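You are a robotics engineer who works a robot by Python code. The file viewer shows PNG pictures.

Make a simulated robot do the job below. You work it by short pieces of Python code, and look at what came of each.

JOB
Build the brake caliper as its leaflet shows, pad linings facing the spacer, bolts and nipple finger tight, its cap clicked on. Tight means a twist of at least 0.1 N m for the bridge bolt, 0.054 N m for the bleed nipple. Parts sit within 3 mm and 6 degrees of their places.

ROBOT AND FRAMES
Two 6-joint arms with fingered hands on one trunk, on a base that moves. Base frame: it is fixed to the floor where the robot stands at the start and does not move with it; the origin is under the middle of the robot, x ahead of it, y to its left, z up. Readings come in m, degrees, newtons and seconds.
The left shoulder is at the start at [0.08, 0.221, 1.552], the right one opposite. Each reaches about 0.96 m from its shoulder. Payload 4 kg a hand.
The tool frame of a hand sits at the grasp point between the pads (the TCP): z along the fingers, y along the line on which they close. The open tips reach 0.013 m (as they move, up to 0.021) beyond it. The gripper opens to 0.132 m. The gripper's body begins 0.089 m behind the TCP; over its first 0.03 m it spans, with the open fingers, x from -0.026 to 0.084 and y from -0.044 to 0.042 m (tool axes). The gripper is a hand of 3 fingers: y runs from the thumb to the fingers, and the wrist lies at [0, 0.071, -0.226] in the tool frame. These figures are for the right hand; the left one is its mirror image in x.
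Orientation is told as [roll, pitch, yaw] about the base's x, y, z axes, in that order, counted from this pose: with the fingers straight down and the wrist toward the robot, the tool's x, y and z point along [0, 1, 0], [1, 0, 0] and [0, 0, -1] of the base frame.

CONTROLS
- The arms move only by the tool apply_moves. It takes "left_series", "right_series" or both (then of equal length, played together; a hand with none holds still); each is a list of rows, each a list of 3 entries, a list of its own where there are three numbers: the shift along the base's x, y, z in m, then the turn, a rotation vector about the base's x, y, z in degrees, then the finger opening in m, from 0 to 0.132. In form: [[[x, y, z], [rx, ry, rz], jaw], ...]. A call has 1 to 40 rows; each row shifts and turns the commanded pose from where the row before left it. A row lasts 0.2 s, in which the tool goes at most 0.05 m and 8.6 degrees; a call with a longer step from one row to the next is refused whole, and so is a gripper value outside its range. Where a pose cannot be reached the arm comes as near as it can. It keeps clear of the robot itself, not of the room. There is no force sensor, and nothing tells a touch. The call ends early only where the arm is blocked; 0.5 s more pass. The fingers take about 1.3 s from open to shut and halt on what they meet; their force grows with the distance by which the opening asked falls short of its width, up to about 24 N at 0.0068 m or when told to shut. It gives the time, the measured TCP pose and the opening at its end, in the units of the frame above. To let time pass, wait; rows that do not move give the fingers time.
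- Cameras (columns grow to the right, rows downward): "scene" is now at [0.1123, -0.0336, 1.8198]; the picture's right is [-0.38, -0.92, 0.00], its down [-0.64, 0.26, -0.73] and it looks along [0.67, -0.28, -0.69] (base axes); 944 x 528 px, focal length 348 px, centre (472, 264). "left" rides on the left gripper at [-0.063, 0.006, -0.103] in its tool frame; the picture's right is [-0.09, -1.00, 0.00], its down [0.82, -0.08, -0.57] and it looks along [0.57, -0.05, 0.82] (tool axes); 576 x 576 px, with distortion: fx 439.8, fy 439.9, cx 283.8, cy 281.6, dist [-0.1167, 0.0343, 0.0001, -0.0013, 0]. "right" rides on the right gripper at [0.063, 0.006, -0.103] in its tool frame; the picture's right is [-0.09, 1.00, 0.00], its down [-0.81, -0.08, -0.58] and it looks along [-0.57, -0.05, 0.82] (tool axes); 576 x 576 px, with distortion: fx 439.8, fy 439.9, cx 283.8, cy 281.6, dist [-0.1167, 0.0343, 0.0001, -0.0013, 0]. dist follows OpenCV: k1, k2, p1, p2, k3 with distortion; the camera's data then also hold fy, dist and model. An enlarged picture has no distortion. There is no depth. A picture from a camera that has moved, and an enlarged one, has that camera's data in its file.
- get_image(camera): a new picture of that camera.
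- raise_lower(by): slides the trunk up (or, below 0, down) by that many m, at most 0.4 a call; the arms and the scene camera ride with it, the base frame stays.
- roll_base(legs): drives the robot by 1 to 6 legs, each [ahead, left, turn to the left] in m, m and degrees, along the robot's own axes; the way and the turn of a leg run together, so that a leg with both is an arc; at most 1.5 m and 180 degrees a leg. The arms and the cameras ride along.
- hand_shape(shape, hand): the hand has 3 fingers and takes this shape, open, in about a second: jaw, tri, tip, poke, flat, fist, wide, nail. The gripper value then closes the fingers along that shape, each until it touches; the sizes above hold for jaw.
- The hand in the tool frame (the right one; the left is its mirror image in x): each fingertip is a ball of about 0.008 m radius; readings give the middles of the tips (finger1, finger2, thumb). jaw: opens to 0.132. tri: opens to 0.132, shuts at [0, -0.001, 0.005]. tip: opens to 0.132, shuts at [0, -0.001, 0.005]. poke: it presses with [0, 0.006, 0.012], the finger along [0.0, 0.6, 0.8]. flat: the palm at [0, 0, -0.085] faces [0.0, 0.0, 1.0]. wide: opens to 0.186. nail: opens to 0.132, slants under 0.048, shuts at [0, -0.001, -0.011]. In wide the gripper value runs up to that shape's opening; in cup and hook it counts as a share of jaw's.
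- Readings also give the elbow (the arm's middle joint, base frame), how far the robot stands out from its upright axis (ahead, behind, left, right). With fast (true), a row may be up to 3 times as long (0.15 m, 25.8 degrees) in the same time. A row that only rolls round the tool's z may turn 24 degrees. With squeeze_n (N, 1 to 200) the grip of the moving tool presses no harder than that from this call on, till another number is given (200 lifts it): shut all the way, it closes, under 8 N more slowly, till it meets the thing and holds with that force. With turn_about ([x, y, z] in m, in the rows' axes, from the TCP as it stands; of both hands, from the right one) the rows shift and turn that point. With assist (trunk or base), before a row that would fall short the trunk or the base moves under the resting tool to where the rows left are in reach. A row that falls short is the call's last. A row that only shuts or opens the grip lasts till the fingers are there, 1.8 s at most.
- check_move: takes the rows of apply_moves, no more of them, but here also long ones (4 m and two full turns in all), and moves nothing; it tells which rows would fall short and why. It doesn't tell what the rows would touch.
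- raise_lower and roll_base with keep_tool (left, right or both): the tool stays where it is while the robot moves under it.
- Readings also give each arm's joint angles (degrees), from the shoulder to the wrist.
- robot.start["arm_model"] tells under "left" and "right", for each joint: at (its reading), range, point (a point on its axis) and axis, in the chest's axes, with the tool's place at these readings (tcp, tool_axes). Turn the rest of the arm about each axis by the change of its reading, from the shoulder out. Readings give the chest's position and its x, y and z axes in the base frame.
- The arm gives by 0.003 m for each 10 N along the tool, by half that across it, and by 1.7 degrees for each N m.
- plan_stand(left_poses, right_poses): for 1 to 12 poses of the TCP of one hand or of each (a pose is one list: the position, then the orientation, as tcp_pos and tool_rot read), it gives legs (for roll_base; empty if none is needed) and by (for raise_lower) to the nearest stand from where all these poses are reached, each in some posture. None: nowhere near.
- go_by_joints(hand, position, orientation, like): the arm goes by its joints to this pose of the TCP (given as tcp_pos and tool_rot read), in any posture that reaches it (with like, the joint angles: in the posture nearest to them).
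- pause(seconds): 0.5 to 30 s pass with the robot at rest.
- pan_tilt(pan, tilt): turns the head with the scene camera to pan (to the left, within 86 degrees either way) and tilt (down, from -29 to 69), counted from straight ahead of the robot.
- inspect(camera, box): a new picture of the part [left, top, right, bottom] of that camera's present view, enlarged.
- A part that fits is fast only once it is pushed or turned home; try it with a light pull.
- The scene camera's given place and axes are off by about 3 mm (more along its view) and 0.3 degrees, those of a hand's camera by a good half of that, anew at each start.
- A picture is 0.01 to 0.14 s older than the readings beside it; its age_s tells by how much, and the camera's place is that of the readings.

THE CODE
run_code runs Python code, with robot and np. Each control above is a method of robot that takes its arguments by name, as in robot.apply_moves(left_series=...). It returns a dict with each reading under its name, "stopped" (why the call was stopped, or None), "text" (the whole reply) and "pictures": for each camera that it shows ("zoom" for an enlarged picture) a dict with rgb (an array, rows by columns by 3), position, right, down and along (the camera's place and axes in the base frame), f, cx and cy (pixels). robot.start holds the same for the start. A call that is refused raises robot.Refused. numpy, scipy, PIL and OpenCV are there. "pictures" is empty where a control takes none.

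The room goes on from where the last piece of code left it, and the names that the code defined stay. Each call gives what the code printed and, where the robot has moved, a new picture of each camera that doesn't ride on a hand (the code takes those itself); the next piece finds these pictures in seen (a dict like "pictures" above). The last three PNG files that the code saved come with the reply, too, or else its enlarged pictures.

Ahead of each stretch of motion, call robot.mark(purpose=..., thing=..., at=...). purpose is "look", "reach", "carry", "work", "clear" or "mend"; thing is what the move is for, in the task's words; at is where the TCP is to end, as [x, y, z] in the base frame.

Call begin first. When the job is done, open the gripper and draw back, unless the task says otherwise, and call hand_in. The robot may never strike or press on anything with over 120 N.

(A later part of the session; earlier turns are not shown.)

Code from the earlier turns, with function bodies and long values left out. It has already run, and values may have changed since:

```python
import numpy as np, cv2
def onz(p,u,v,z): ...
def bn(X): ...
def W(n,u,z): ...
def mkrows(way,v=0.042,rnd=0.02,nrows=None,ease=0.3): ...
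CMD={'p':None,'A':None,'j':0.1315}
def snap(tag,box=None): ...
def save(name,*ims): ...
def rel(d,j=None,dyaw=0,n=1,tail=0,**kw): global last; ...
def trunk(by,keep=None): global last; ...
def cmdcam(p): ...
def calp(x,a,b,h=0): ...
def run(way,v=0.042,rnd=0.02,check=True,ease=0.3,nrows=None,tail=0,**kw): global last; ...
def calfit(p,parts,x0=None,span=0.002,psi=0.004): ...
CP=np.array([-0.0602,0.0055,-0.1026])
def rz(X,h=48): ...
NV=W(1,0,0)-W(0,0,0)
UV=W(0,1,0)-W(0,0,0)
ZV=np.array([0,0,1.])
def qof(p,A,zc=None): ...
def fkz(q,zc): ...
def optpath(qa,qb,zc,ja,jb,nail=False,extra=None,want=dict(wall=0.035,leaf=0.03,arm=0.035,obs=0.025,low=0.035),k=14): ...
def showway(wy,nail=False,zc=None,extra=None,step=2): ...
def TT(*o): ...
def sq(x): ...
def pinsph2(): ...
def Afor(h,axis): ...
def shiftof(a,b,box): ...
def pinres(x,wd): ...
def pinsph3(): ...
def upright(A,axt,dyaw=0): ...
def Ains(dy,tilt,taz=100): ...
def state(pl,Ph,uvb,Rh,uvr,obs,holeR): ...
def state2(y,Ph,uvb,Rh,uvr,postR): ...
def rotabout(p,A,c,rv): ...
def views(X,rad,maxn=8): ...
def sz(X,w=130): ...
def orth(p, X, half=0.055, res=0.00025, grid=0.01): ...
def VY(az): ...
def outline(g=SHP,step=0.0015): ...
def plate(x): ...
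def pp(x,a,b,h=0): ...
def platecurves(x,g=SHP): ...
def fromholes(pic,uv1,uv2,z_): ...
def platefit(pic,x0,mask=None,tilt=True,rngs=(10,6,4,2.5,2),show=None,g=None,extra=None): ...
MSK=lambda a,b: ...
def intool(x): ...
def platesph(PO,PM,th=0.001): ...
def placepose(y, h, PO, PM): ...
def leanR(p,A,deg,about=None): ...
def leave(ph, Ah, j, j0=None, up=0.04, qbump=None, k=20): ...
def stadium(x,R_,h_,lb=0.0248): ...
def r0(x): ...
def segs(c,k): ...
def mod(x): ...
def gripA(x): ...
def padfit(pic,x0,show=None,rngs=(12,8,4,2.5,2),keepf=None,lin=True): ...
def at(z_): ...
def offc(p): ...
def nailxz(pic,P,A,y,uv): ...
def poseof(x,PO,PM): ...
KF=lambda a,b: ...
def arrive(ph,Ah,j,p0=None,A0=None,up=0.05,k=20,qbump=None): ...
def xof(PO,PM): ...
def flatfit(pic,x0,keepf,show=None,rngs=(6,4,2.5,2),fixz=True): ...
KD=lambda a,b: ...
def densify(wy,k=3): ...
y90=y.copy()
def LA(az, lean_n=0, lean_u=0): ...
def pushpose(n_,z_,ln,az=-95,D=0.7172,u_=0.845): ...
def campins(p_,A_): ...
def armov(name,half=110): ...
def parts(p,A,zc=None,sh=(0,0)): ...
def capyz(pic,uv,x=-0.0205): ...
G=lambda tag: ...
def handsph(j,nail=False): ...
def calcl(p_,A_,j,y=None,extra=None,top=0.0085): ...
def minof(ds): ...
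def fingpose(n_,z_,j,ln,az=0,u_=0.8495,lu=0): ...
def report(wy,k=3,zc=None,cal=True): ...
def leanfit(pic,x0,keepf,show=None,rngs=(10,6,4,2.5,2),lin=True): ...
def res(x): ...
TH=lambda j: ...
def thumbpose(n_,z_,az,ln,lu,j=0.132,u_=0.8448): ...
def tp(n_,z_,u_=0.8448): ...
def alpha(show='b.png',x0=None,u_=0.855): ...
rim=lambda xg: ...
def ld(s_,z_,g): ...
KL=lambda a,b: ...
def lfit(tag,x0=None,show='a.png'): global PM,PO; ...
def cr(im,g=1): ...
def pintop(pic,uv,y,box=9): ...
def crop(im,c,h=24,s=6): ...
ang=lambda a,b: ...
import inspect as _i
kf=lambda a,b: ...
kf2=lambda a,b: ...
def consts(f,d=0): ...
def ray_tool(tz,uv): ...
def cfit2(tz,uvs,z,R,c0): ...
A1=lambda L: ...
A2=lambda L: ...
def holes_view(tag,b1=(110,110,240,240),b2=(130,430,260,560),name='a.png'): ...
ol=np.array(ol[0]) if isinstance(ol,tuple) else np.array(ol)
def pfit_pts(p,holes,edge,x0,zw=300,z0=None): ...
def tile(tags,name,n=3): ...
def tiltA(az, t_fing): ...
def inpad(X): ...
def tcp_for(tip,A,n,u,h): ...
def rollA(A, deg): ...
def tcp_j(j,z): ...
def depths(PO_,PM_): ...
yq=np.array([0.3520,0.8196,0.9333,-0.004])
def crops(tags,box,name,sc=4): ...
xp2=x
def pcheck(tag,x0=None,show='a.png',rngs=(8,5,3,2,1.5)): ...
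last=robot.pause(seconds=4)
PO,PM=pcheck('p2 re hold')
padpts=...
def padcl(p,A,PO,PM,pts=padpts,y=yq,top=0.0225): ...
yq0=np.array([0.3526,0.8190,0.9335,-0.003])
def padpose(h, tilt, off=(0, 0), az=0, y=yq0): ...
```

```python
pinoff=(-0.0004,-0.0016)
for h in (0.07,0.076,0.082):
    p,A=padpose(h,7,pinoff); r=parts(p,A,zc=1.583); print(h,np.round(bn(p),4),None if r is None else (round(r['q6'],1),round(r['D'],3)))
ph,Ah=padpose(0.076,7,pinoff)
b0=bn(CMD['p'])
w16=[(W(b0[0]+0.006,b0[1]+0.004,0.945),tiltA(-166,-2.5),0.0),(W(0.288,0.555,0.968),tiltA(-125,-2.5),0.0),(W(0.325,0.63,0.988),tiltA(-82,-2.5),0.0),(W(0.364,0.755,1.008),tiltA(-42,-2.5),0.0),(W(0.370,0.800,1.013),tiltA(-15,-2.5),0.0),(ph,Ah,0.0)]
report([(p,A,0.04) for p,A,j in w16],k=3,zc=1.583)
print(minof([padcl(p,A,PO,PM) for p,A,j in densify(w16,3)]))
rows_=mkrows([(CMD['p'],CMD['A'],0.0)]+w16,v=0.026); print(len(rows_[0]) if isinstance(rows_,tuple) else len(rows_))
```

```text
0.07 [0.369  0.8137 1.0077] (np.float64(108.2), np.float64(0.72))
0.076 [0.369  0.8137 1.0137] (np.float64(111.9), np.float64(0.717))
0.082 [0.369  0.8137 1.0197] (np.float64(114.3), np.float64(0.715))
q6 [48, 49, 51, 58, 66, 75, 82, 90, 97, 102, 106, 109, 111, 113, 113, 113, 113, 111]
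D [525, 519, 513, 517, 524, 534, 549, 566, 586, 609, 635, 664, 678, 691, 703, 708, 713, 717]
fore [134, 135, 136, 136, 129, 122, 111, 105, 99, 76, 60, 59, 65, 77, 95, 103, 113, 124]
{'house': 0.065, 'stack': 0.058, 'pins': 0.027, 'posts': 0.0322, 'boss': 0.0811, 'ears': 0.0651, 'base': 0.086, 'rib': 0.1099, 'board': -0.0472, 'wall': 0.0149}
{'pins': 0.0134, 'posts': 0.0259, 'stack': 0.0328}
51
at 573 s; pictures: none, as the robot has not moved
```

```python
ph,Ah=padpose(0.0775,7,pinoff); w16[-1]=(ph,Ah,0.0)
robot.mark(purpose='carry',thing='second pad',at=[float(v) for v in padpose(0.037,7)[0]])
run(w16[:3],v=0.028,tail=0)
if 0.037<last['left_opening']<0.043:
    run(w16[3:],v=0.027,tail=1)
if 0.037<last['left_opening']<0.043:
    PO,PM=pcheck('p2 cal hov2')
    y4,_=calfit(G('p2 cal hov2'),['postR','postoR','nip','earR'],yq0); print(np.round(y4,4))
else:
    snap('x'); save('a.png',G('x')['rgb'])
```

```text
t 579.5 stopped None | tcp [0.3259 0.6288 0.9873] rot [-0.2, 2.2, -122.7] open 0.0393 tips [[-0.0122, 0.025, 0.0049], [0.0117, 0.0243, 0.0046], [-0.0004, -0.0297, 0.0042]] q [61.7, 11.1, 0.0, 83.4, -42.4, -97.5, -88.6] chest z 1.583 {}
   err mm (n,u,z) [ 0.9 -1.2 -0.7] rows 25
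t 584.6 stopped None | tcp [0.3696 0.8129 1.0144] rot [-0.3, 2.6, -41.0] open 0.0393 tips [[-0.0122, 0.025, 0.0049], [0.0117, 0.0243, 0.0046], [-0.0004, -0.0297, 0.0042]] q [86.0, 49.7, 0.0, 24.2, -18.7, -112.2, -27.5] chest z 1.5838 {}
   err mm (n,u,z) [ 0.6 -0.8 -0.8] rows 25
  fit med px 0.21, inliers 188/221
origin [ 0.0025 -0.0154  0.0064] holes [0.0162 0.0133 0.0016] [-0.0116  0.013   0.0017] normal [-0.002 -0.163 -0.987] a [-0.008  0.987 -0.163]
PO [ 0.0038 -0.0158  0.0086]
[[ 41.  -15.7  -3. ]
 [ 40.1   8.2  -2.6]
 [-13.   -4.3   6.6]]
  fit med px 0.26, inliers 94/161
[0.3535 0.8182 0.9343 0.0009]
at 585 s; pictures: scene, a.png
```

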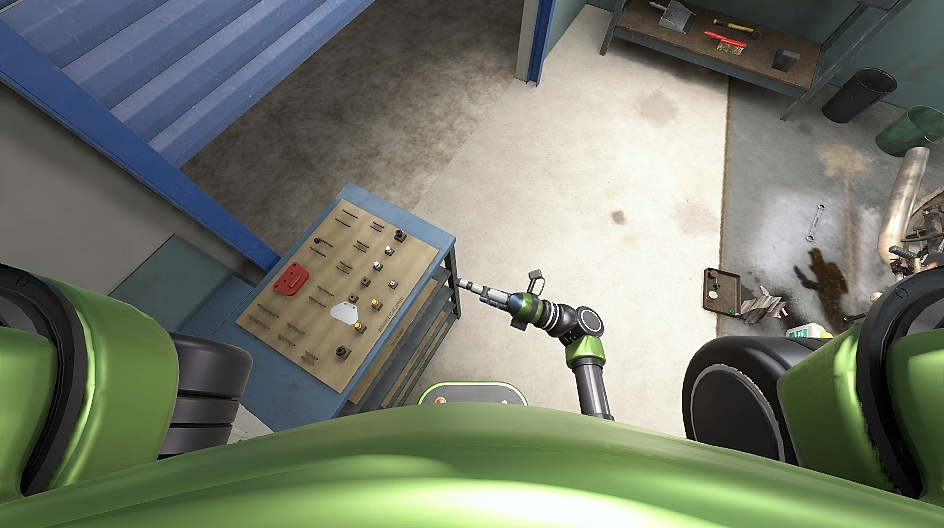

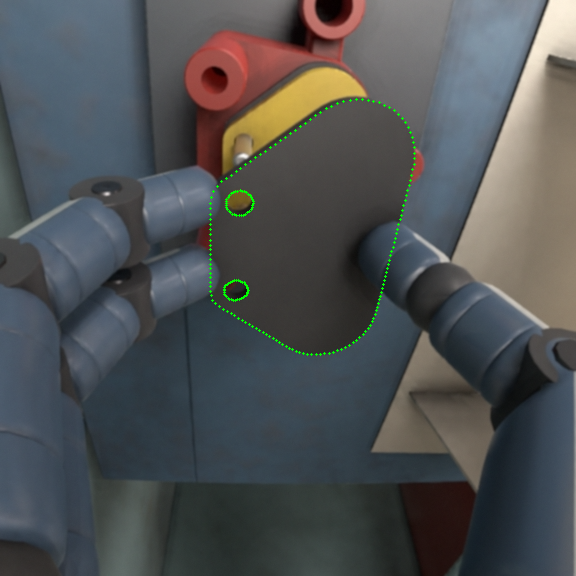

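```python
pk=G('p2 cal hov'); y5,_=calfit(pk,['postR','postL','earR','earL'],y90); print(np.round(y5,4))
pz_=G('p2 cal z')
for uv in [(91,201),(428,238)]:
    X=onz(cmdcam(pz_),*uv,y5[2]+0.044); print('pin rel',np.round(bn(X)-y5[:3],4))
xw=xof(PO,PM); print(np.round(xw,4))
for s in (1,-1): print('hole rel yq0',np.round(bn(pp(xw,0.0289,s*0.0139,-0.002))-yq0[:3],4),'rel y4',np.round(bn(pp(xw,0.0289,s*0.0139,-0.002))-y4[:3],4))
snap('p2 hz3',[180,120,300,240]); save('a.png',G('p2 hz3')['rgb'])
```

```text
fit med px 0.24, inliers 168/180
[ 0.3528  0.8198  0.9346 -0.0056]
pin rel [0.0293 0.0128 0.044 ]
pin rel [ 0.0288 -0.015   0.044 ]
[ 0.3529  0.8176  1.0074 -0.6155  0.125  -6.8327]
hole rel yq0 [0.0294 0.0121 0.0754] rel y4 [0.0284 0.0129 0.0746]
hole rel yq0 [ 0.0291 -0.0157  0.0753] rel y4 [ 0.0281 -0.0149  0.0745]
at 585 s; pictures: a.png
```

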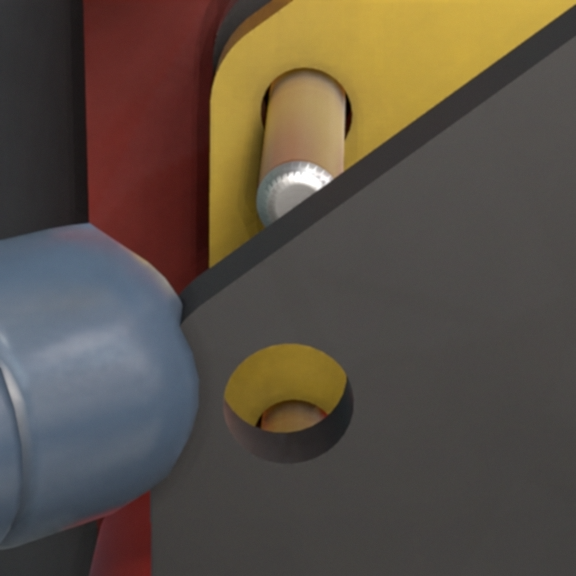

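```python
trunk(-0.0265,'right')
snap('p2 th1',[170,170,310,310])
holes_view('p2 th1',(225,75,355,205),(210,430,340,560))
save('b.png',G('p2 th1')['rgb'])
```

```text
t 585.6 stopped None | tcp [0.3698 0.8133 0.9886] rot [-0.3, 2.6, -40.9] open 0.0393 tips [[-0.0122, 0.025, 0.0049], [0.0117, 0.0243, 0.0046], [-0.0004, -0.0297, 0.0042]] q [86.1, 49.9, 0.0, 23.9, -18.8, -112.0, -27.5] chest z 1.5575 {}
   err mm [ 0.8 -0.4 -0.1] [-0.811, 0.029]
at 586 s; pictures: scene, a.png, b.png
```

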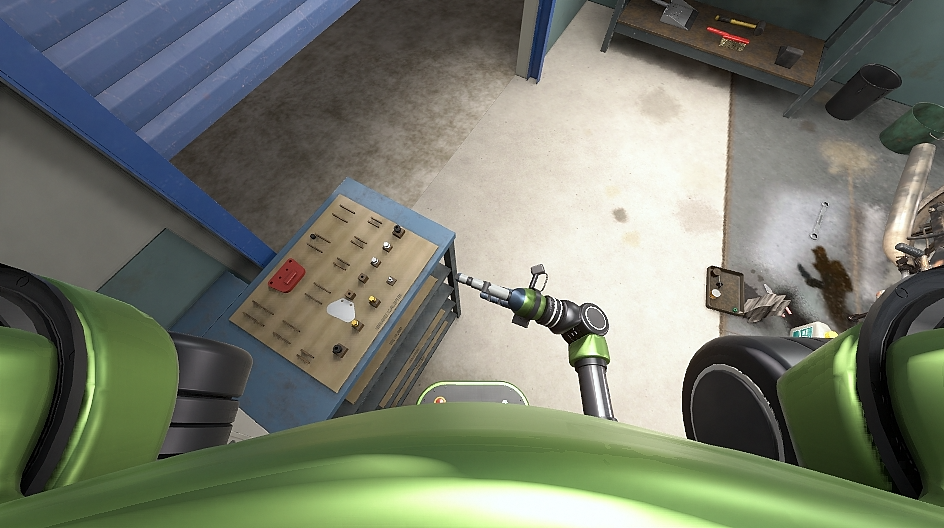

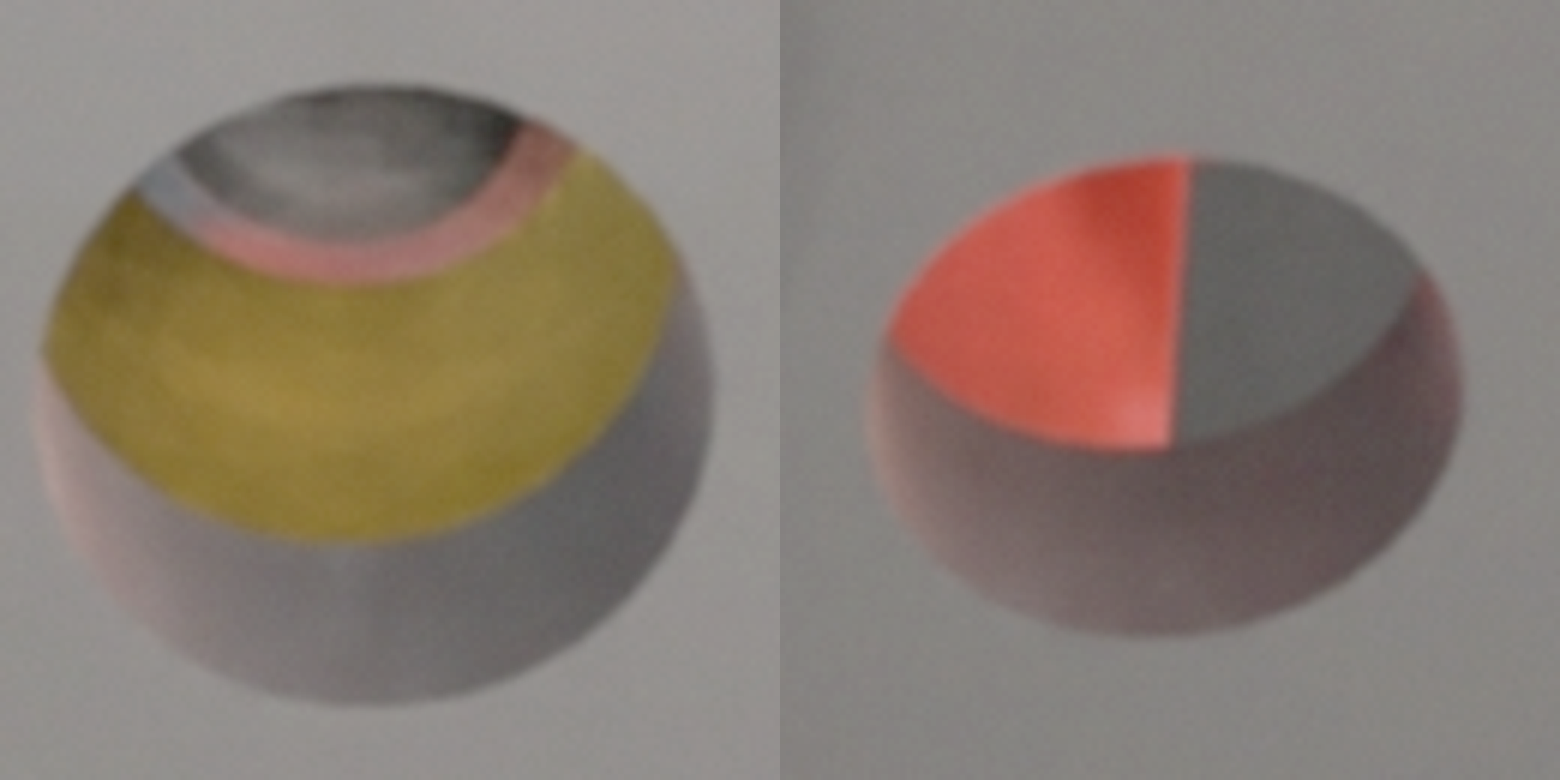

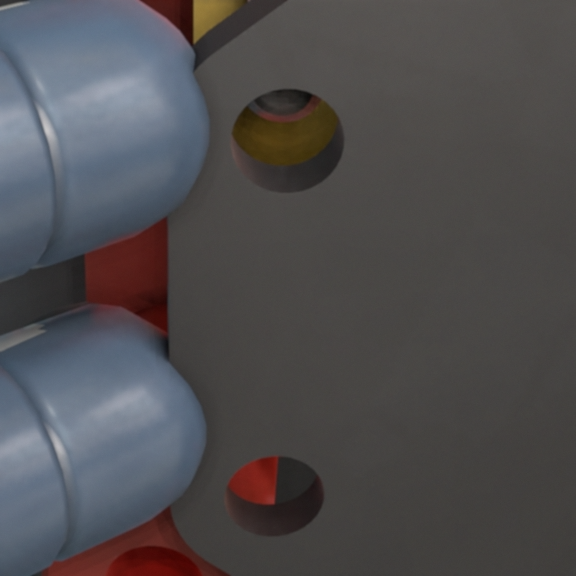

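```python
rel([0,0,-0.0025],n=1,tail=2)
snap('p2 th2',[170,170,310,310])
holes_view('p2 th2',(225,75,355,205),(210,430,340,560))
```

```text
t 586.5 stopped None | tcp [0.3692 0.8132 0.9861] rot [-0.1, 2.6, -41.0] open 0.0393 tips [[-0.0122, 0.025, 0.0049], [0.0117, 0.0243, 0.0046], [-0.0004, -0.0297, 0.0042]] q [86.0, 50.6, 0.0, 22.0, -18.6, -110.9, -27.0] chest z 1.5577 {}
   err mm [ 0.2 -0.5 -0.1]
at 587 s; pictures: scene, a.png
```

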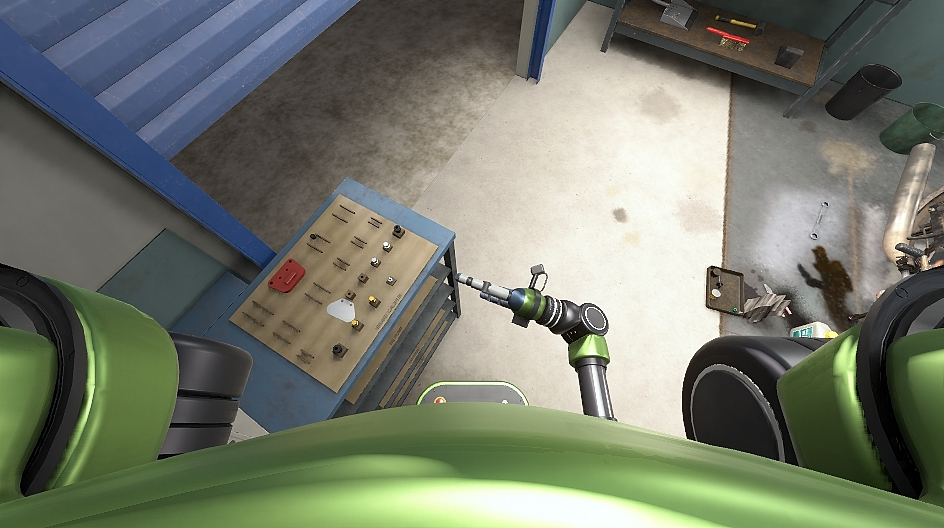

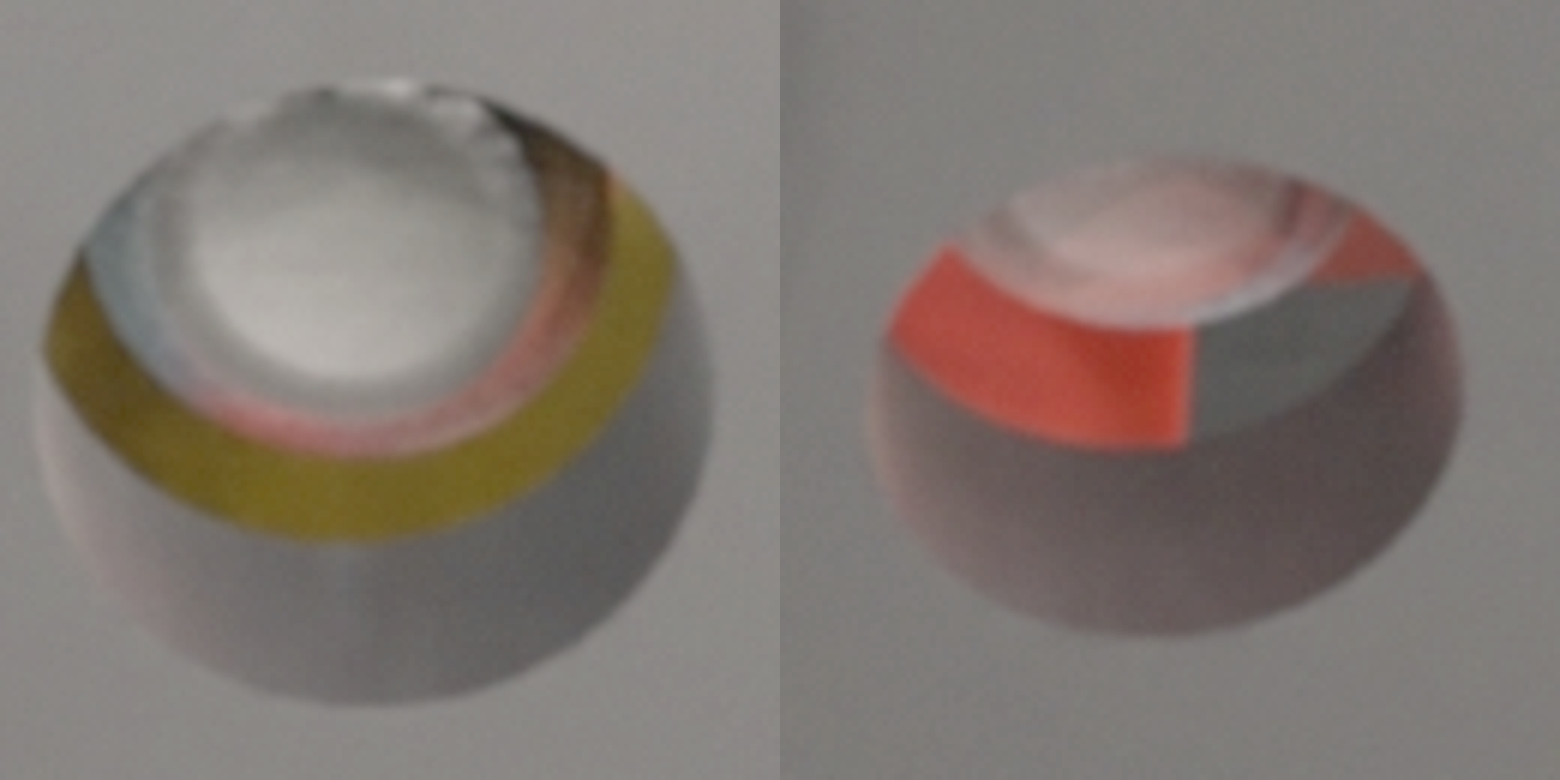

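```python
trunk(-0.002,'right')
snap('p2 th3',[170,170,310,310])
holes_view('p2 th3',(225,75,355,205),(210,430,340,560))
```

```text
t 587.2 stopped None | tcp [0.3698 0.8136 0.9843] rot [-0.1, 2.6, -41.0] open 0.0393 tips [[-0.0122, 0.025, 0.0049], [0.0117, 0.0243, 0.0046], [-0.0004, -0.0297, 0.0042]] q [86.0, 50.4, 0.0, 22.2, -18.6, -111.0, -27.1] chest z 1.5547 {}
   err mm [ 0.7 -0.2  0.1] [-0.809, 0.031]
at 587 s; pictures: scene, a.png
```

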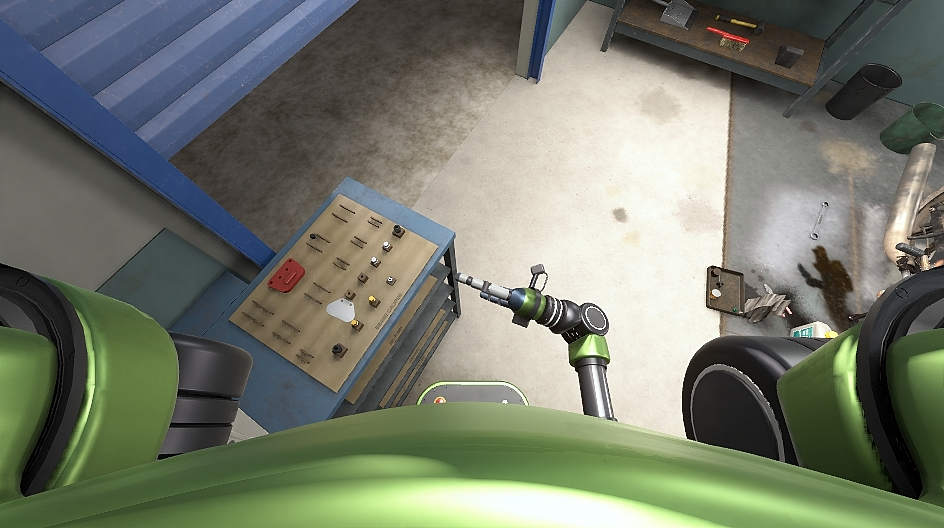

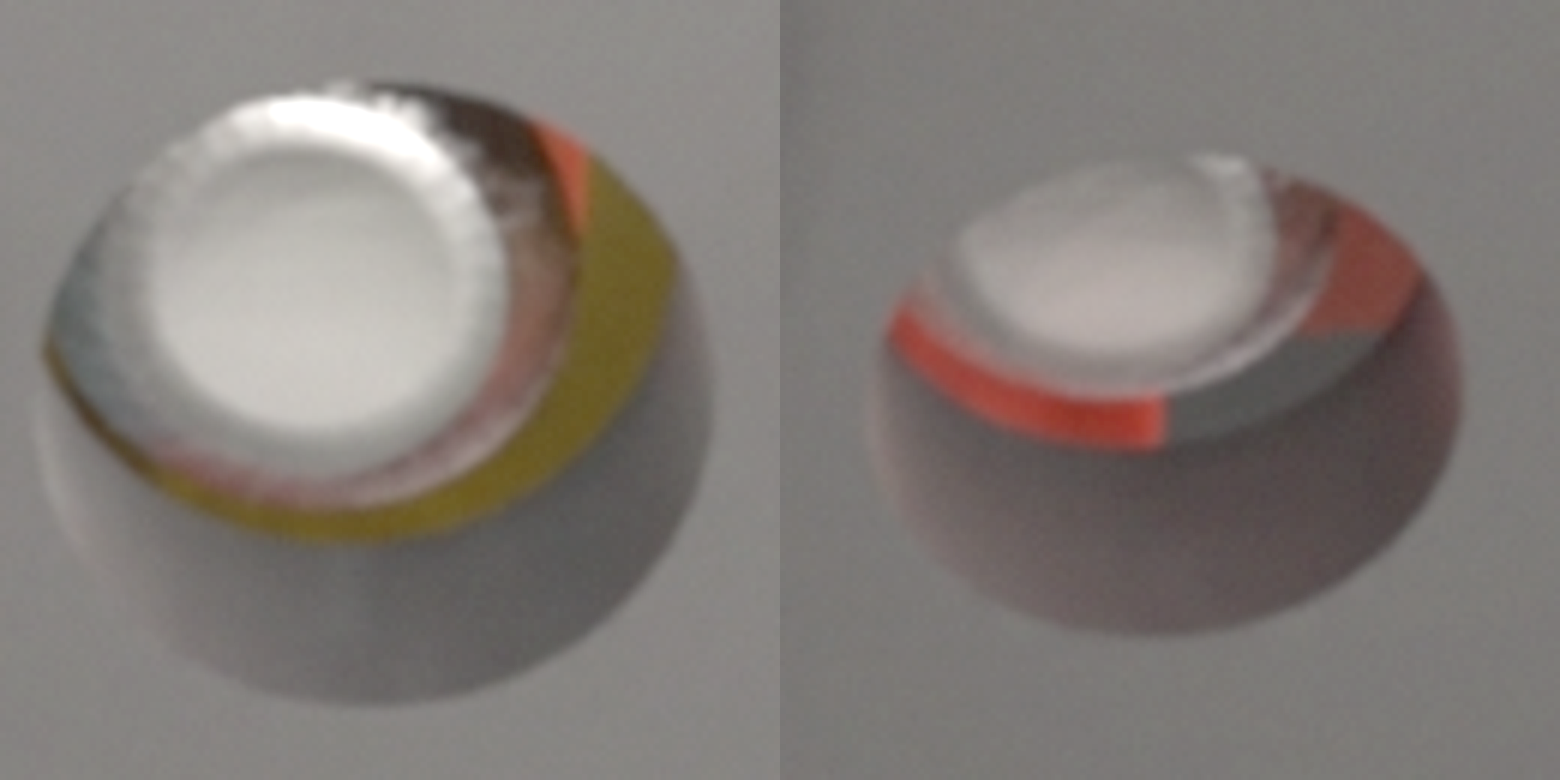

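```python
rel([0.0007,0,0.0],n=1,tail=0)
trunk(-0.005,'right')
snap('p2 th4',[170,170,310,310]); save('b.png',G('p2 th4')['rgb'])
a_,b_=pcheck('p2 th4 full',show=None)
```

```text
t 588.2 stopped None | tcp [0.371  0.8137 0.984 ] rot [-0.2, 2.6, -40.9] open 0.0393 tips [[-0.0122, 0.025, 0.0049], [0.0117, 0.0243, 0.0046], [-0.0004, -0.0297, 0.0042]] q [86.0, 51.6, 0.0, 19.9, -18.4, -109.9, -26.6] chest z 1.5548 {}
   err mm [ 1.2 -0.  -0.2]
t 589.1 stopped None | tcp [0.3703 0.813  0.9809] rot [-0.2, 2.6, -40.9] open 0.0393 tips [[-0.0122, 0.025, 0.0049], [0.0117, 0.0243, 0.0046], [-0.0004, -0.0297, 0.0042]] q [86.0, 50.4, 0.0, 22.2, -18.6, -111.0, -27.0] chest z 1.5519 {}
   err mm [ 0.6 -0.8  1.7] [-0.804, 0.036]
  fit med px 0.28, inliers 136/221
origin [ 0.0015 -0.0146  0.0043] holes [0.0156 0.014  0.0013] [-0.0122  0.0142  0.0007] normal [ 0.02  -0.114 -0.993] a [ 0.007  0.994 -0.114]
PO [ 0.0028 -0.015   0.0064]
[[ 39.8 -15.2  -3.3]
 [ 39.3   8.7  -2.5]
 [-14.4  -3.1   3.8]]
at 589 s; pictures: scene, b.png
```

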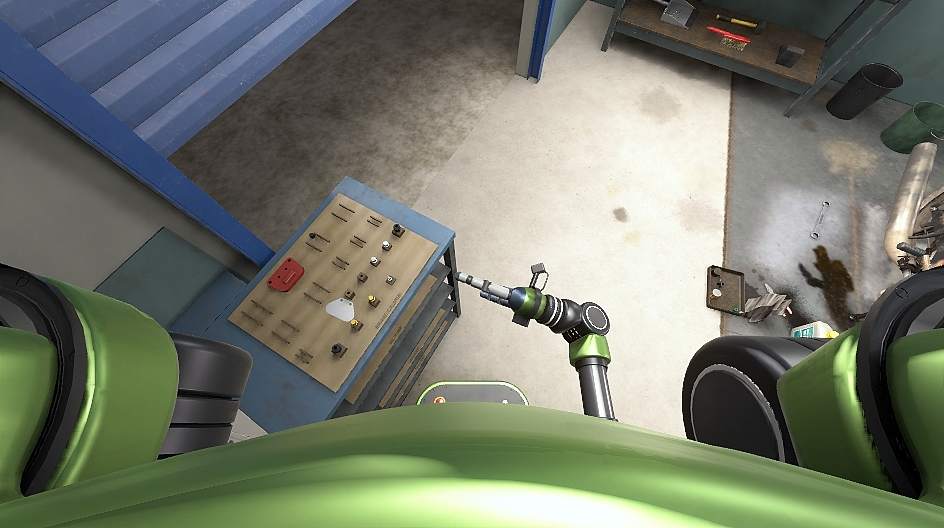

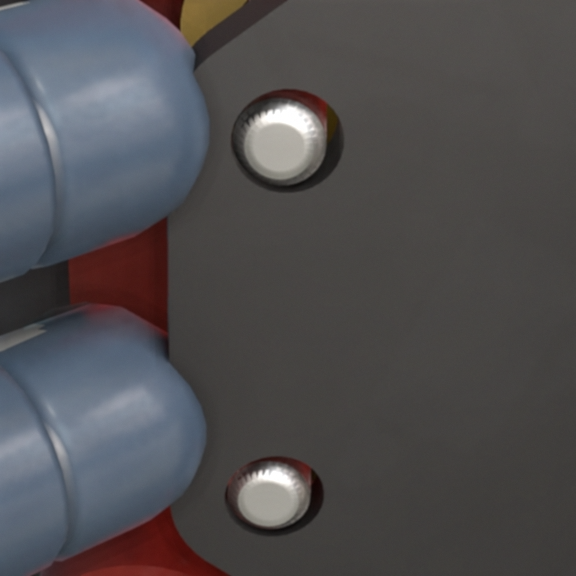

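```python
trunk(-0.0062,'right')
snap('p2 seat'); 
robot.mark(purpose='clear',thing='second pad',at=[float(v) for v in CMD['p']+ZV*0.035])
rel([0,0,0],j=0.058,n=1,tail=2)
snap('p2 released'); pic=G('p2 released'); save('a.png',G('p2 seat')['rgb'],pic['rgb'])
y6,_=calfit(pic,['postR','postoR','earR'],yq0); print(np.round(y6,4))
x=platefit(pic,np.r_[yq0[0],yq0[1]-0.001,yq0[2]+0.032,0,0,0],show='b.png',rngs=(8,5,3,2)); print(np.round(x,4), np.round(x[:3]-y6[:3],4))
```

```text
t 589.9 stopped None | tcp [0.3703 0.8134 0.9735] rot [-0.2, 2.6, -41.0] open 0.0393 tips [[-0.0122, 0.025, 0.0049], [0.0117, 0.0243, 0.0046], [-0.0004, -0.0297, 0.0042]] q [86.0, 50.3, 0.0, 22.6, -18.6, -111.2, -27.1] chest z 1.5442 {}
   err mm [ 0.6 -0.3  0.5] [-0.798, 0.042]
t 591.5 stopped None | tcp [0.37   0.8133 0.9739] rot [-0.2, 2.6, -41.0] open 0.0575 tips [[-0.0115, 0.0367, 0.0052], [0.0124, 0.0366, 0.0049], [-0.0008, -0.0378, 0.0042]] q [86.0, 50.3, 0.0, 22.5, -18.6, -111.2, -27.1] chest z 1.5443 {}
   err mm [ 0.3 -0.5  0.9]
  fit med px 0.24, inliers 88/135
[ 0.3547  0.8183  0.9331 -0.0031]
  fit med px 0.83, inliers 115/221
[ 0.3544  0.816   0.9646  0.3517 -0.7093 -2.7472] [-0.0003 -0.0023  0.0315]
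at 592 s; pictures: scene, a.png, b.png
```

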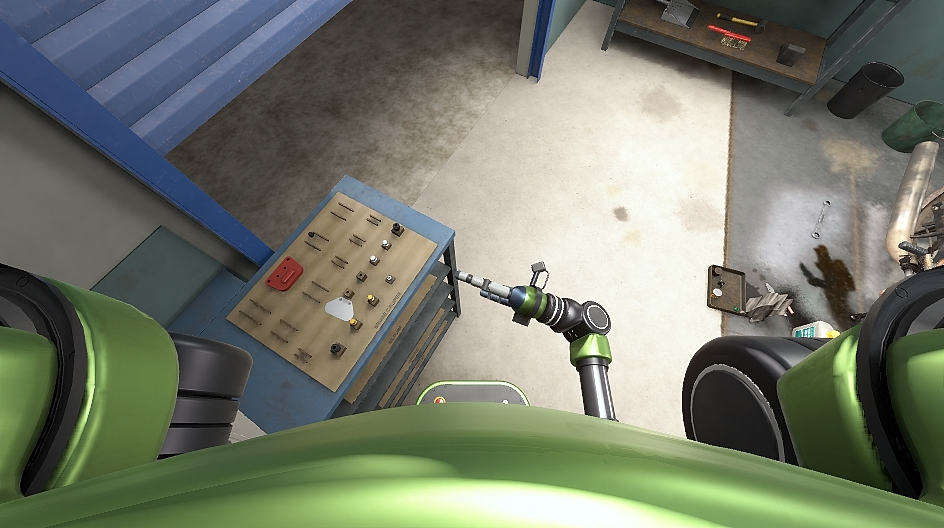

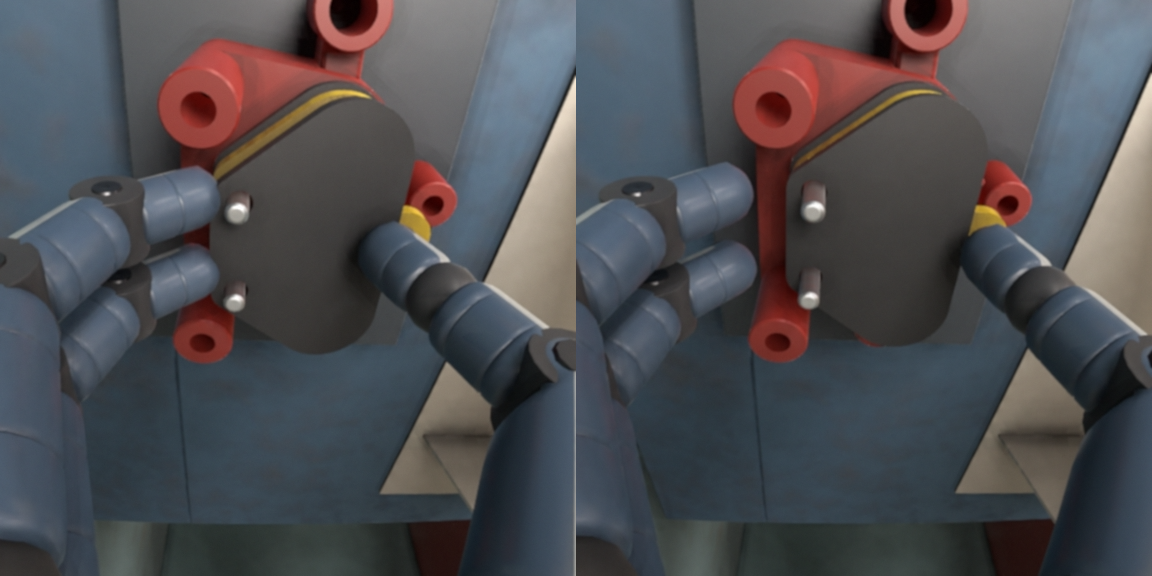

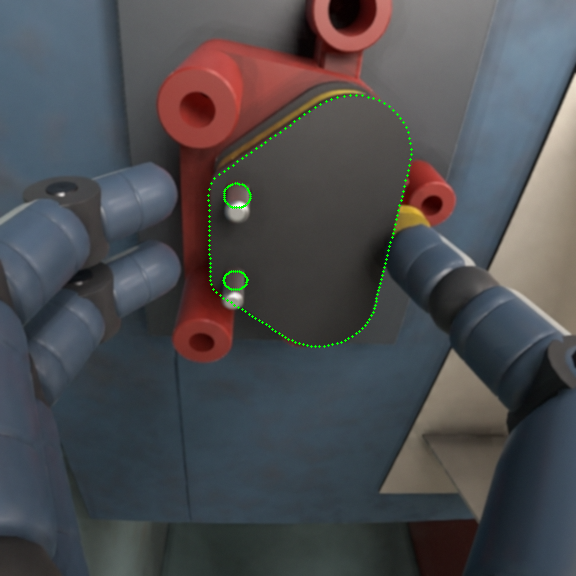

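```python
snap('p2 rel z',[150,70,440,360]); pz_=G('p2 rel z')
im=pz_['rgb'].astype(float); save('a.png',np.clip(255*(im/255)**0.7*1.5-30,0,255).astype(np.uint8))
a=rz(calp(yq0,0,0,0.02),h=30); save('b.png',a['rgb'])
```

```text
at 592 s; pictures: a.png, b.png
```

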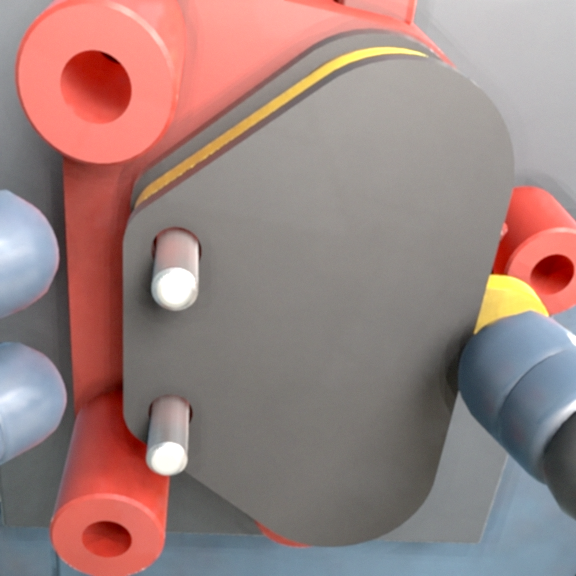

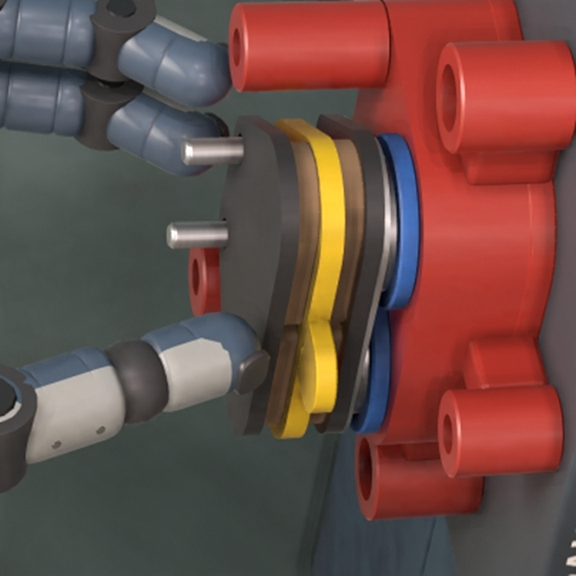

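```python
for uv in [(238,212),(233,300)]: print(pintop(pic,uv,y6),pintop(pic,uv,yq0))
s=sz(W(0.135,0.365,0.895),w=80); save('a.png',s['rgb']); S3s=s
a=rz(W(0.135,0.36,0.895),h=60); save('b.png',a['rgb']); S3r=a
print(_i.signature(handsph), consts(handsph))
```

```text
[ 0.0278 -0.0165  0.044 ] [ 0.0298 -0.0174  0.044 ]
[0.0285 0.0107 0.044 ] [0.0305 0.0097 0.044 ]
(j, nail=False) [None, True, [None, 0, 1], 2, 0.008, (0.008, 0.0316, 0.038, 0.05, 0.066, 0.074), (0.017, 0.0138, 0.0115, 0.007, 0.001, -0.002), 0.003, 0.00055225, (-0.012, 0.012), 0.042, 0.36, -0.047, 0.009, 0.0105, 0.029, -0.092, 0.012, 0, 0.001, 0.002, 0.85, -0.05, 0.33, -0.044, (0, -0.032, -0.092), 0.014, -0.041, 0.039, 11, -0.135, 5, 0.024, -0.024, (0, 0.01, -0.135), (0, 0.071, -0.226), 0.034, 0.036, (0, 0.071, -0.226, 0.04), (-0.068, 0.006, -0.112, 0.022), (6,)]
at 592 s; pictures: a.png, b.png
```

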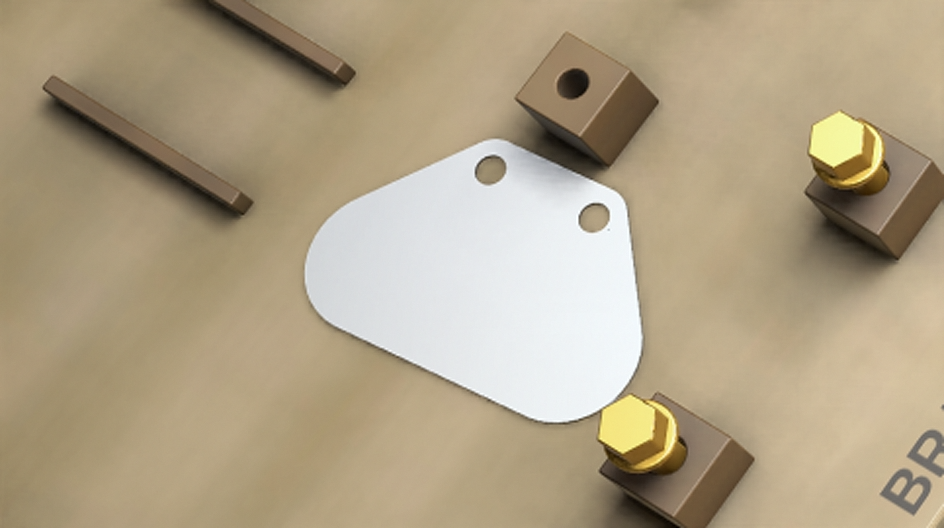

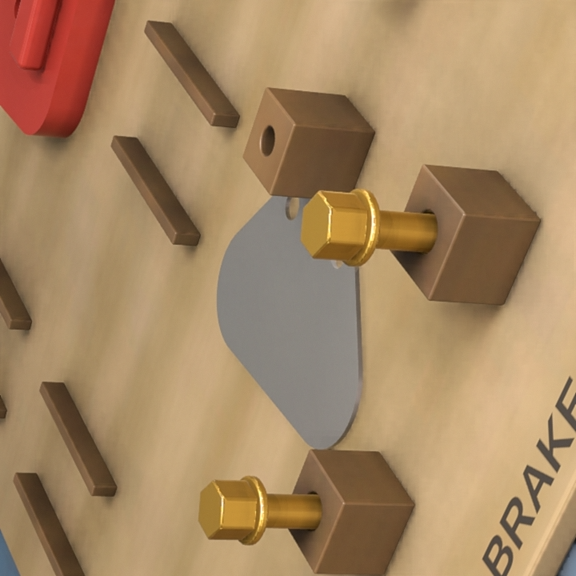

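```python
kf0=lambda a,b: True
xs3=flatfit(S3s,[0.139,0.375,0.8914,-84],kf0,show='a.png',rngs=(14,8,4,2.5)); print(np.round(xs3,4))
O,M=plate(xs3)
for nm,uv,z in [('bl top',(515,98),0.910),('bl top',(567,32),0.910),('bl top',(630,68),0.910),('bl top',(579,136),0.910),('bl bot',(608,166),0.8904),('bl bot',(659,101),0.8904),('rail',(237,194),0.8984),('rail2',(340,66),0.8984),('gblock',(660,393),0.910),('gblock',(733,432),0.910)]:
    X=onz(S3s,*uv,z); print(nm,np.round(bn(X),4),np.round(inpad(X),4))
for az in (-110,-96,-84,-72,70,84,96,110):
    p=W(0.16,0.367,0.886); r=parts(p,LA(az)); print(az,None if r is None else (round(r['q6']),round(r['D'],3)),np.round(qof(p,LA(az),1.585)))
for az,ln in [(180,0),(180,8),(180,14),(180,20)]:
    for z in (0.962,0.99):
        A=tiltA(az,ln); p=W(0.362,0.833,z); r=parts(p,A)
        print(az,ln,z,None if r is None else {k:round(v,3) for k,v in r.items()},{k:round(v,3) for k,v in calcl(p,A,0.04).items() if k in('wall','board','rib')},np.round(qof(p,A,1.585)))
```

```text
Traceback (most recent call last):
  File "code416", line 2, in <module>
    xs3=flatfit(S3s,[0.139,0.375,0.8914,-84],kf0,show='a.png',rngs=(14,8,4,2.5)); print(np.round(xs3,4))
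  File "code271", line 2, in flatfit
    pc=cmdcam(pic); P=outline(); keep=np.array([keepf(a,b) for a,b in P])
  File "code45", line 4, in cmdcam
    q={k:p[k] for k in p if k in ('f','fy','cx','cy','dist','rgb')}; A=p['cmdA']; M=np.array([p['right'],p['down'],p['along']]).T
                                                                       ~^^^^^^^^
KeyError: 'cmdA'
at 592 s; pictures: none, as the robot has not moved
```

```python
xs3=platefit(S3s,np.array([0.139,0.375,0.8914,-84,0,0]),show='a.png',rngs=(14,8,4,2.5),tilt=False)
print(np.round(xs3,4))
# scale onto the mat plane along the view ray
Cs=np.array(S3s['position']); X=W(*xs3[:3]); X2=Cs+(X-Cs)*((0.8914-Cs[2])/(X[2]-Cs[2])); xs3=np.r_[bn(X2),xs3[3],0,0]; print(np.round(xs3,4))
O,M=plate(xs3)
for nm,uv,z in [('hole',(490,169),0.8914),('hole',(593,217),0.8914),('bl top',(515,98),0.910),('bl top',(567,32),0.910),('bl top',(630,68),0.910),('bl top',(579,136),0.910),('bl bot',(608,166),0.8904),('bl bot',(659,101),0.8904),('rail',(237,194),0.8984),('rail2',(340,66),0.8984),('gblock',(660,393),0.910),('gblock',(733,432),0.910)]:
    X=onz(S3s,*uv,z); print(nm,np.round(bn(X),4),np.round(inpad(X),4))
for az in (-110,-96,-84,-72,70,84,96,110):
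    p=W(0.16,0.367,0.886); r=parts(p,LA(az)); print(az,None if r is None else (round(r['q6']),round(r['D'],3)),np.round(qof(p,LA(az),1.585)))
for az,ln in [(180,0),(180,8),(180,14),(180,20)]:
    for z in (0.962,0.99):
        A=tiltA(az,ln); p=W(0.362,0.833,z); r=parts(p,A)
        print(az,ln,z,None if r is None else {k:round(float(v),3) for k,v in r.items()},{k:round(float(v),3) for k,v in calcl(p,A,0.04).items() if k in('wall','board','rib')},np.round(qof(p,A,1.585)))
```

```text
fit med px 0.41, inliers 78/221
[  0.1289   0.372    0.9    -83.58    -6.5549 -18.8755]
[  0.1331   0.3715   0.8914 -83.58     0.       0.    ]
hole [0.1492 0.3439 0.8914] [0.0292 0.0129 0.    ]
hole [0.1216 0.3412 0.8914] [ 0.0288 -0.0148  0.    ]
bl top [0.1455 0.3294 0.91  ] [0.0432 0.0076 0.0186]
bl top [0.1452 0.311  0.91  ] [0.0615 0.0053 0.0186]
bl top [0.1274 0.3108 0.91  ] [ 0.0598 -0.0124  0.0186]
bl top [0.1274 0.3294 0.91  ] [ 0.0412 -0.0104  0.0186]
bl bot [0.1267 0.3298 0.8904] [ 0.0408 -0.011  -0.001 ]
bl bot [0.1263 0.3114 0.8904] [ 0.059  -0.0135 -0.001 ]
rail [0.1915 0.3778 0.8984] [0.0003 0.0588 0.007 ]
rail2 [0.1911 0.3421 0.8984] [0.0357 0.0543 0.007 ]
gblock [0.0751 0.3675 0.91  ] [-0.0025 -0.0581  0.0186]
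gblock [0.0559 0.3665 0.91  ] [-0.0037 -0.0772  0.0186]
-110 (103, np.float64(0.556)) [ 16.  -3.   0.  83. -37. -97. -65.]
-96 (110, np.float64(0.566)) [  17.   -1.    0.   80.  -32. -104.  -54.]
-84 (115, np.float64(0.573)) [  19.    1.    0.   78.  -28. -109.  -45.]
-72 (120, np.float64(0.579)) [  21.    3.    0.   77.  -22. -113.  -35.]
70 (87, np.float64(0.538)) [ 40.  -7.   0.  87.  41. -82.  84.]
84 (78, np.float64(0.528)) [ 39. -10.   0.  90.  41. -73.  95.]
96 (70, np.float64(0.52)) [ 38. -12.   0.  92.  39. -64. 105.]
110 (60, np.float64(0.512)) [ 36. -14.   0.  93.  35. -54. 119.]
180 0 0.962 {'fore': -0.009, 'wr': 0.048, 'hand': 0.06, 'q6': 61.853, 'D': 0.613} {'rib': 0.106, 'board': 0.037, 'wall': 0.074} [ 95.  19.   0.  68.  27. -55. 135.]
180 0 0.99 {'fore': 0.009, 'wr': 0.062, 'hand': 0.074, 'q6': 66.089, 'D': 0.597} {'rib': 0.113, 'board': 0.037, 'wall': 0.074} [ 95.  19.   0.  73.  26. -60. 138.]
180 8 0.962 {'fore': -0.001, 'wr': 0.081, 'hand': 0.093, 'q6': 66.461, 'D': 0.63} {'rib': 0.11, 'board': 0.065, 'wall': 0.069} [ 93.  24.   0.  62.  20. -60. 141.]
180 8 0.99 {'fore': 0.013, 'wr': 0.093, 'hand': 0.105, 'q6': 70.921, 'D': 0.615} {'rib': 0.117, 'board': 0.065, 'wall': 0.069} [ 93.  23.   0.  68.  19. -64. 142.]
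180 14 0.962 {'fore': 0.005, 'wr': 0.105, 'hand': 0.117, 'q6': 69.353, 'D': 0.646} {'rib': 0.113, 'board': 0.087, 'wall': 0.065} [ 92.  28.   0.  56.  15. -62. 143.]
180 14 0.99 {'fore': 0.018, 'wr': 0.116, 'hand': 0.128, 'q6': 73.998, 'D': 0.632} {'rib': 0.12, 'board': 0.087, 'wall': 0.065} [ 92.  27.   0.  62.  15. -67. 145.]
180 20 0.962 {'fore': 0.014, 'wr': 0.128, 'hand': 0.14, 'q6': 71.525, 'D': 0.664} {'rib': 0.116, 'board': 0.109, 'wall': 0.055} [ 91.  33.   0.  48.  11. -63. 146.]
180 20 0.99 {'fore': 0.024, 'wr': 0.138, 'hand': 0.149, 'q6': 76.436, 'D': 0.65} {'rib': 0.123, 'board': 0.109, 'wall': 0.055} [ 91.  31.   0.  55.  11. -69. 147.]
at 592 s; pictures: a.png
```

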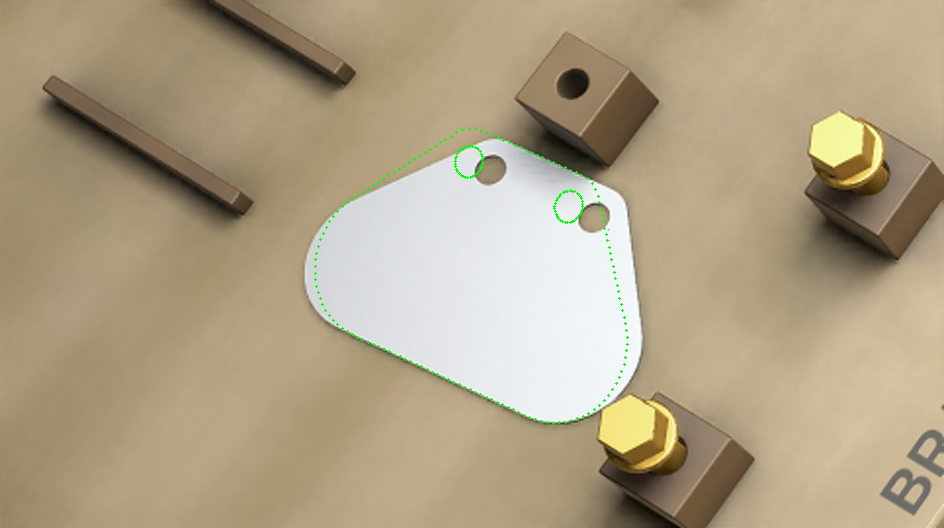

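```python
tile(['shim2d3','shim2g','shim2l','shimhov','shimthr','shimdown'],'a.png')
for t in ['shim2d3','shim2g','shim2l']:
    p=G(t); print(t,np.round(bn(p['cmd']),4),np.round(bn(p['tcp']),4),p['tips'],np.round(p['cmdA'].T@ZV,4))
S=np.array(handsph(0.05,True)); print(np.round(S[:26],4).tolist())
```

```text
shim2d3 [0.0636 0.1237 0.8825] [0.0644 0.1233 0.8868] [[-0.0116  0.0339 -0.0084]
 [ 0.0118  0.0337 -0.0088]
 [ 0.0003 -0.0347 -0.0102]] [-0.     -0.0052 -1.    ]
shim2g [0.0636 0.1237 0.8825] [0.0657 0.123  0.8867] [[-0.0115  0.0264 -0.01  ]
 [ 0.0123  0.0273 -0.0105]
 [ 0.0006 -0.0302 -0.0114]] [-0.     -0.0052 -1.    ]
shim2l [0.0636 0.1237 0.8985] [0.0638 0.1234 0.898 ] [[-0.0123  0.0279 -0.0111]
 [ 0.0121  0.0287 -0.0111]
 [ 0.0006 -0.0302 -0.0114]] [-0.     -0.0052 -1.    ]
[[-0.012, 0.033, -0.011, 0.008], [-0.012, 0.0372, -0.0132, 0.0083], [-0.012, 0.0414, -0.0154, 0.0086], [-0.012, 0.0456, -0.0176, 0.0089], [-0.012, 0.0498, -0.0198, 0.0092], [-0.012, 0.054, -0.022, 0.0095], [-0.012, 0.054, -0.022, 0.0095], [-0.012, 0.0549, -0.0276, 0.0098], [-0.012, 0.0559, -0.0332, 0.0101], [-0.012, 0.0568, -0.0388, 0.0104], [-0.012, 0.0578, -0.0444, 0.0107], [-0.012, 0.0587, -0.05, 0.011], [-0.012, 0.0587, -0.05, 0.011], [-0.012, 0.0528, -0.0584, 0.0112], [-0.012, 0.0468, -0.0668, 0.0114], [-0.012, 0.0409, -0.0752, 0.0116], [-0.012, 0.0349, -0.0836, 0.0118], [-0.012, 0.029, -0.092, 0.012], [0.012, 0.033, -0.011, 0.008], [0.012, 0.0372, -0.0132, 0.0083], [0.012, 0.0414, -0.0154, 0.0086], [0.012, 0.0456, -0.0176, 0.0089], [0.012, 0.0498, -0.0198, 0.0092], [0.012, 0.054, -0.022, 0.0095], [0.012, 0.054, -0.022, 0.0095], [0.012, 0.0549, -0.0276, 0.0098]]
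at 592 s; pictures: a.png
```

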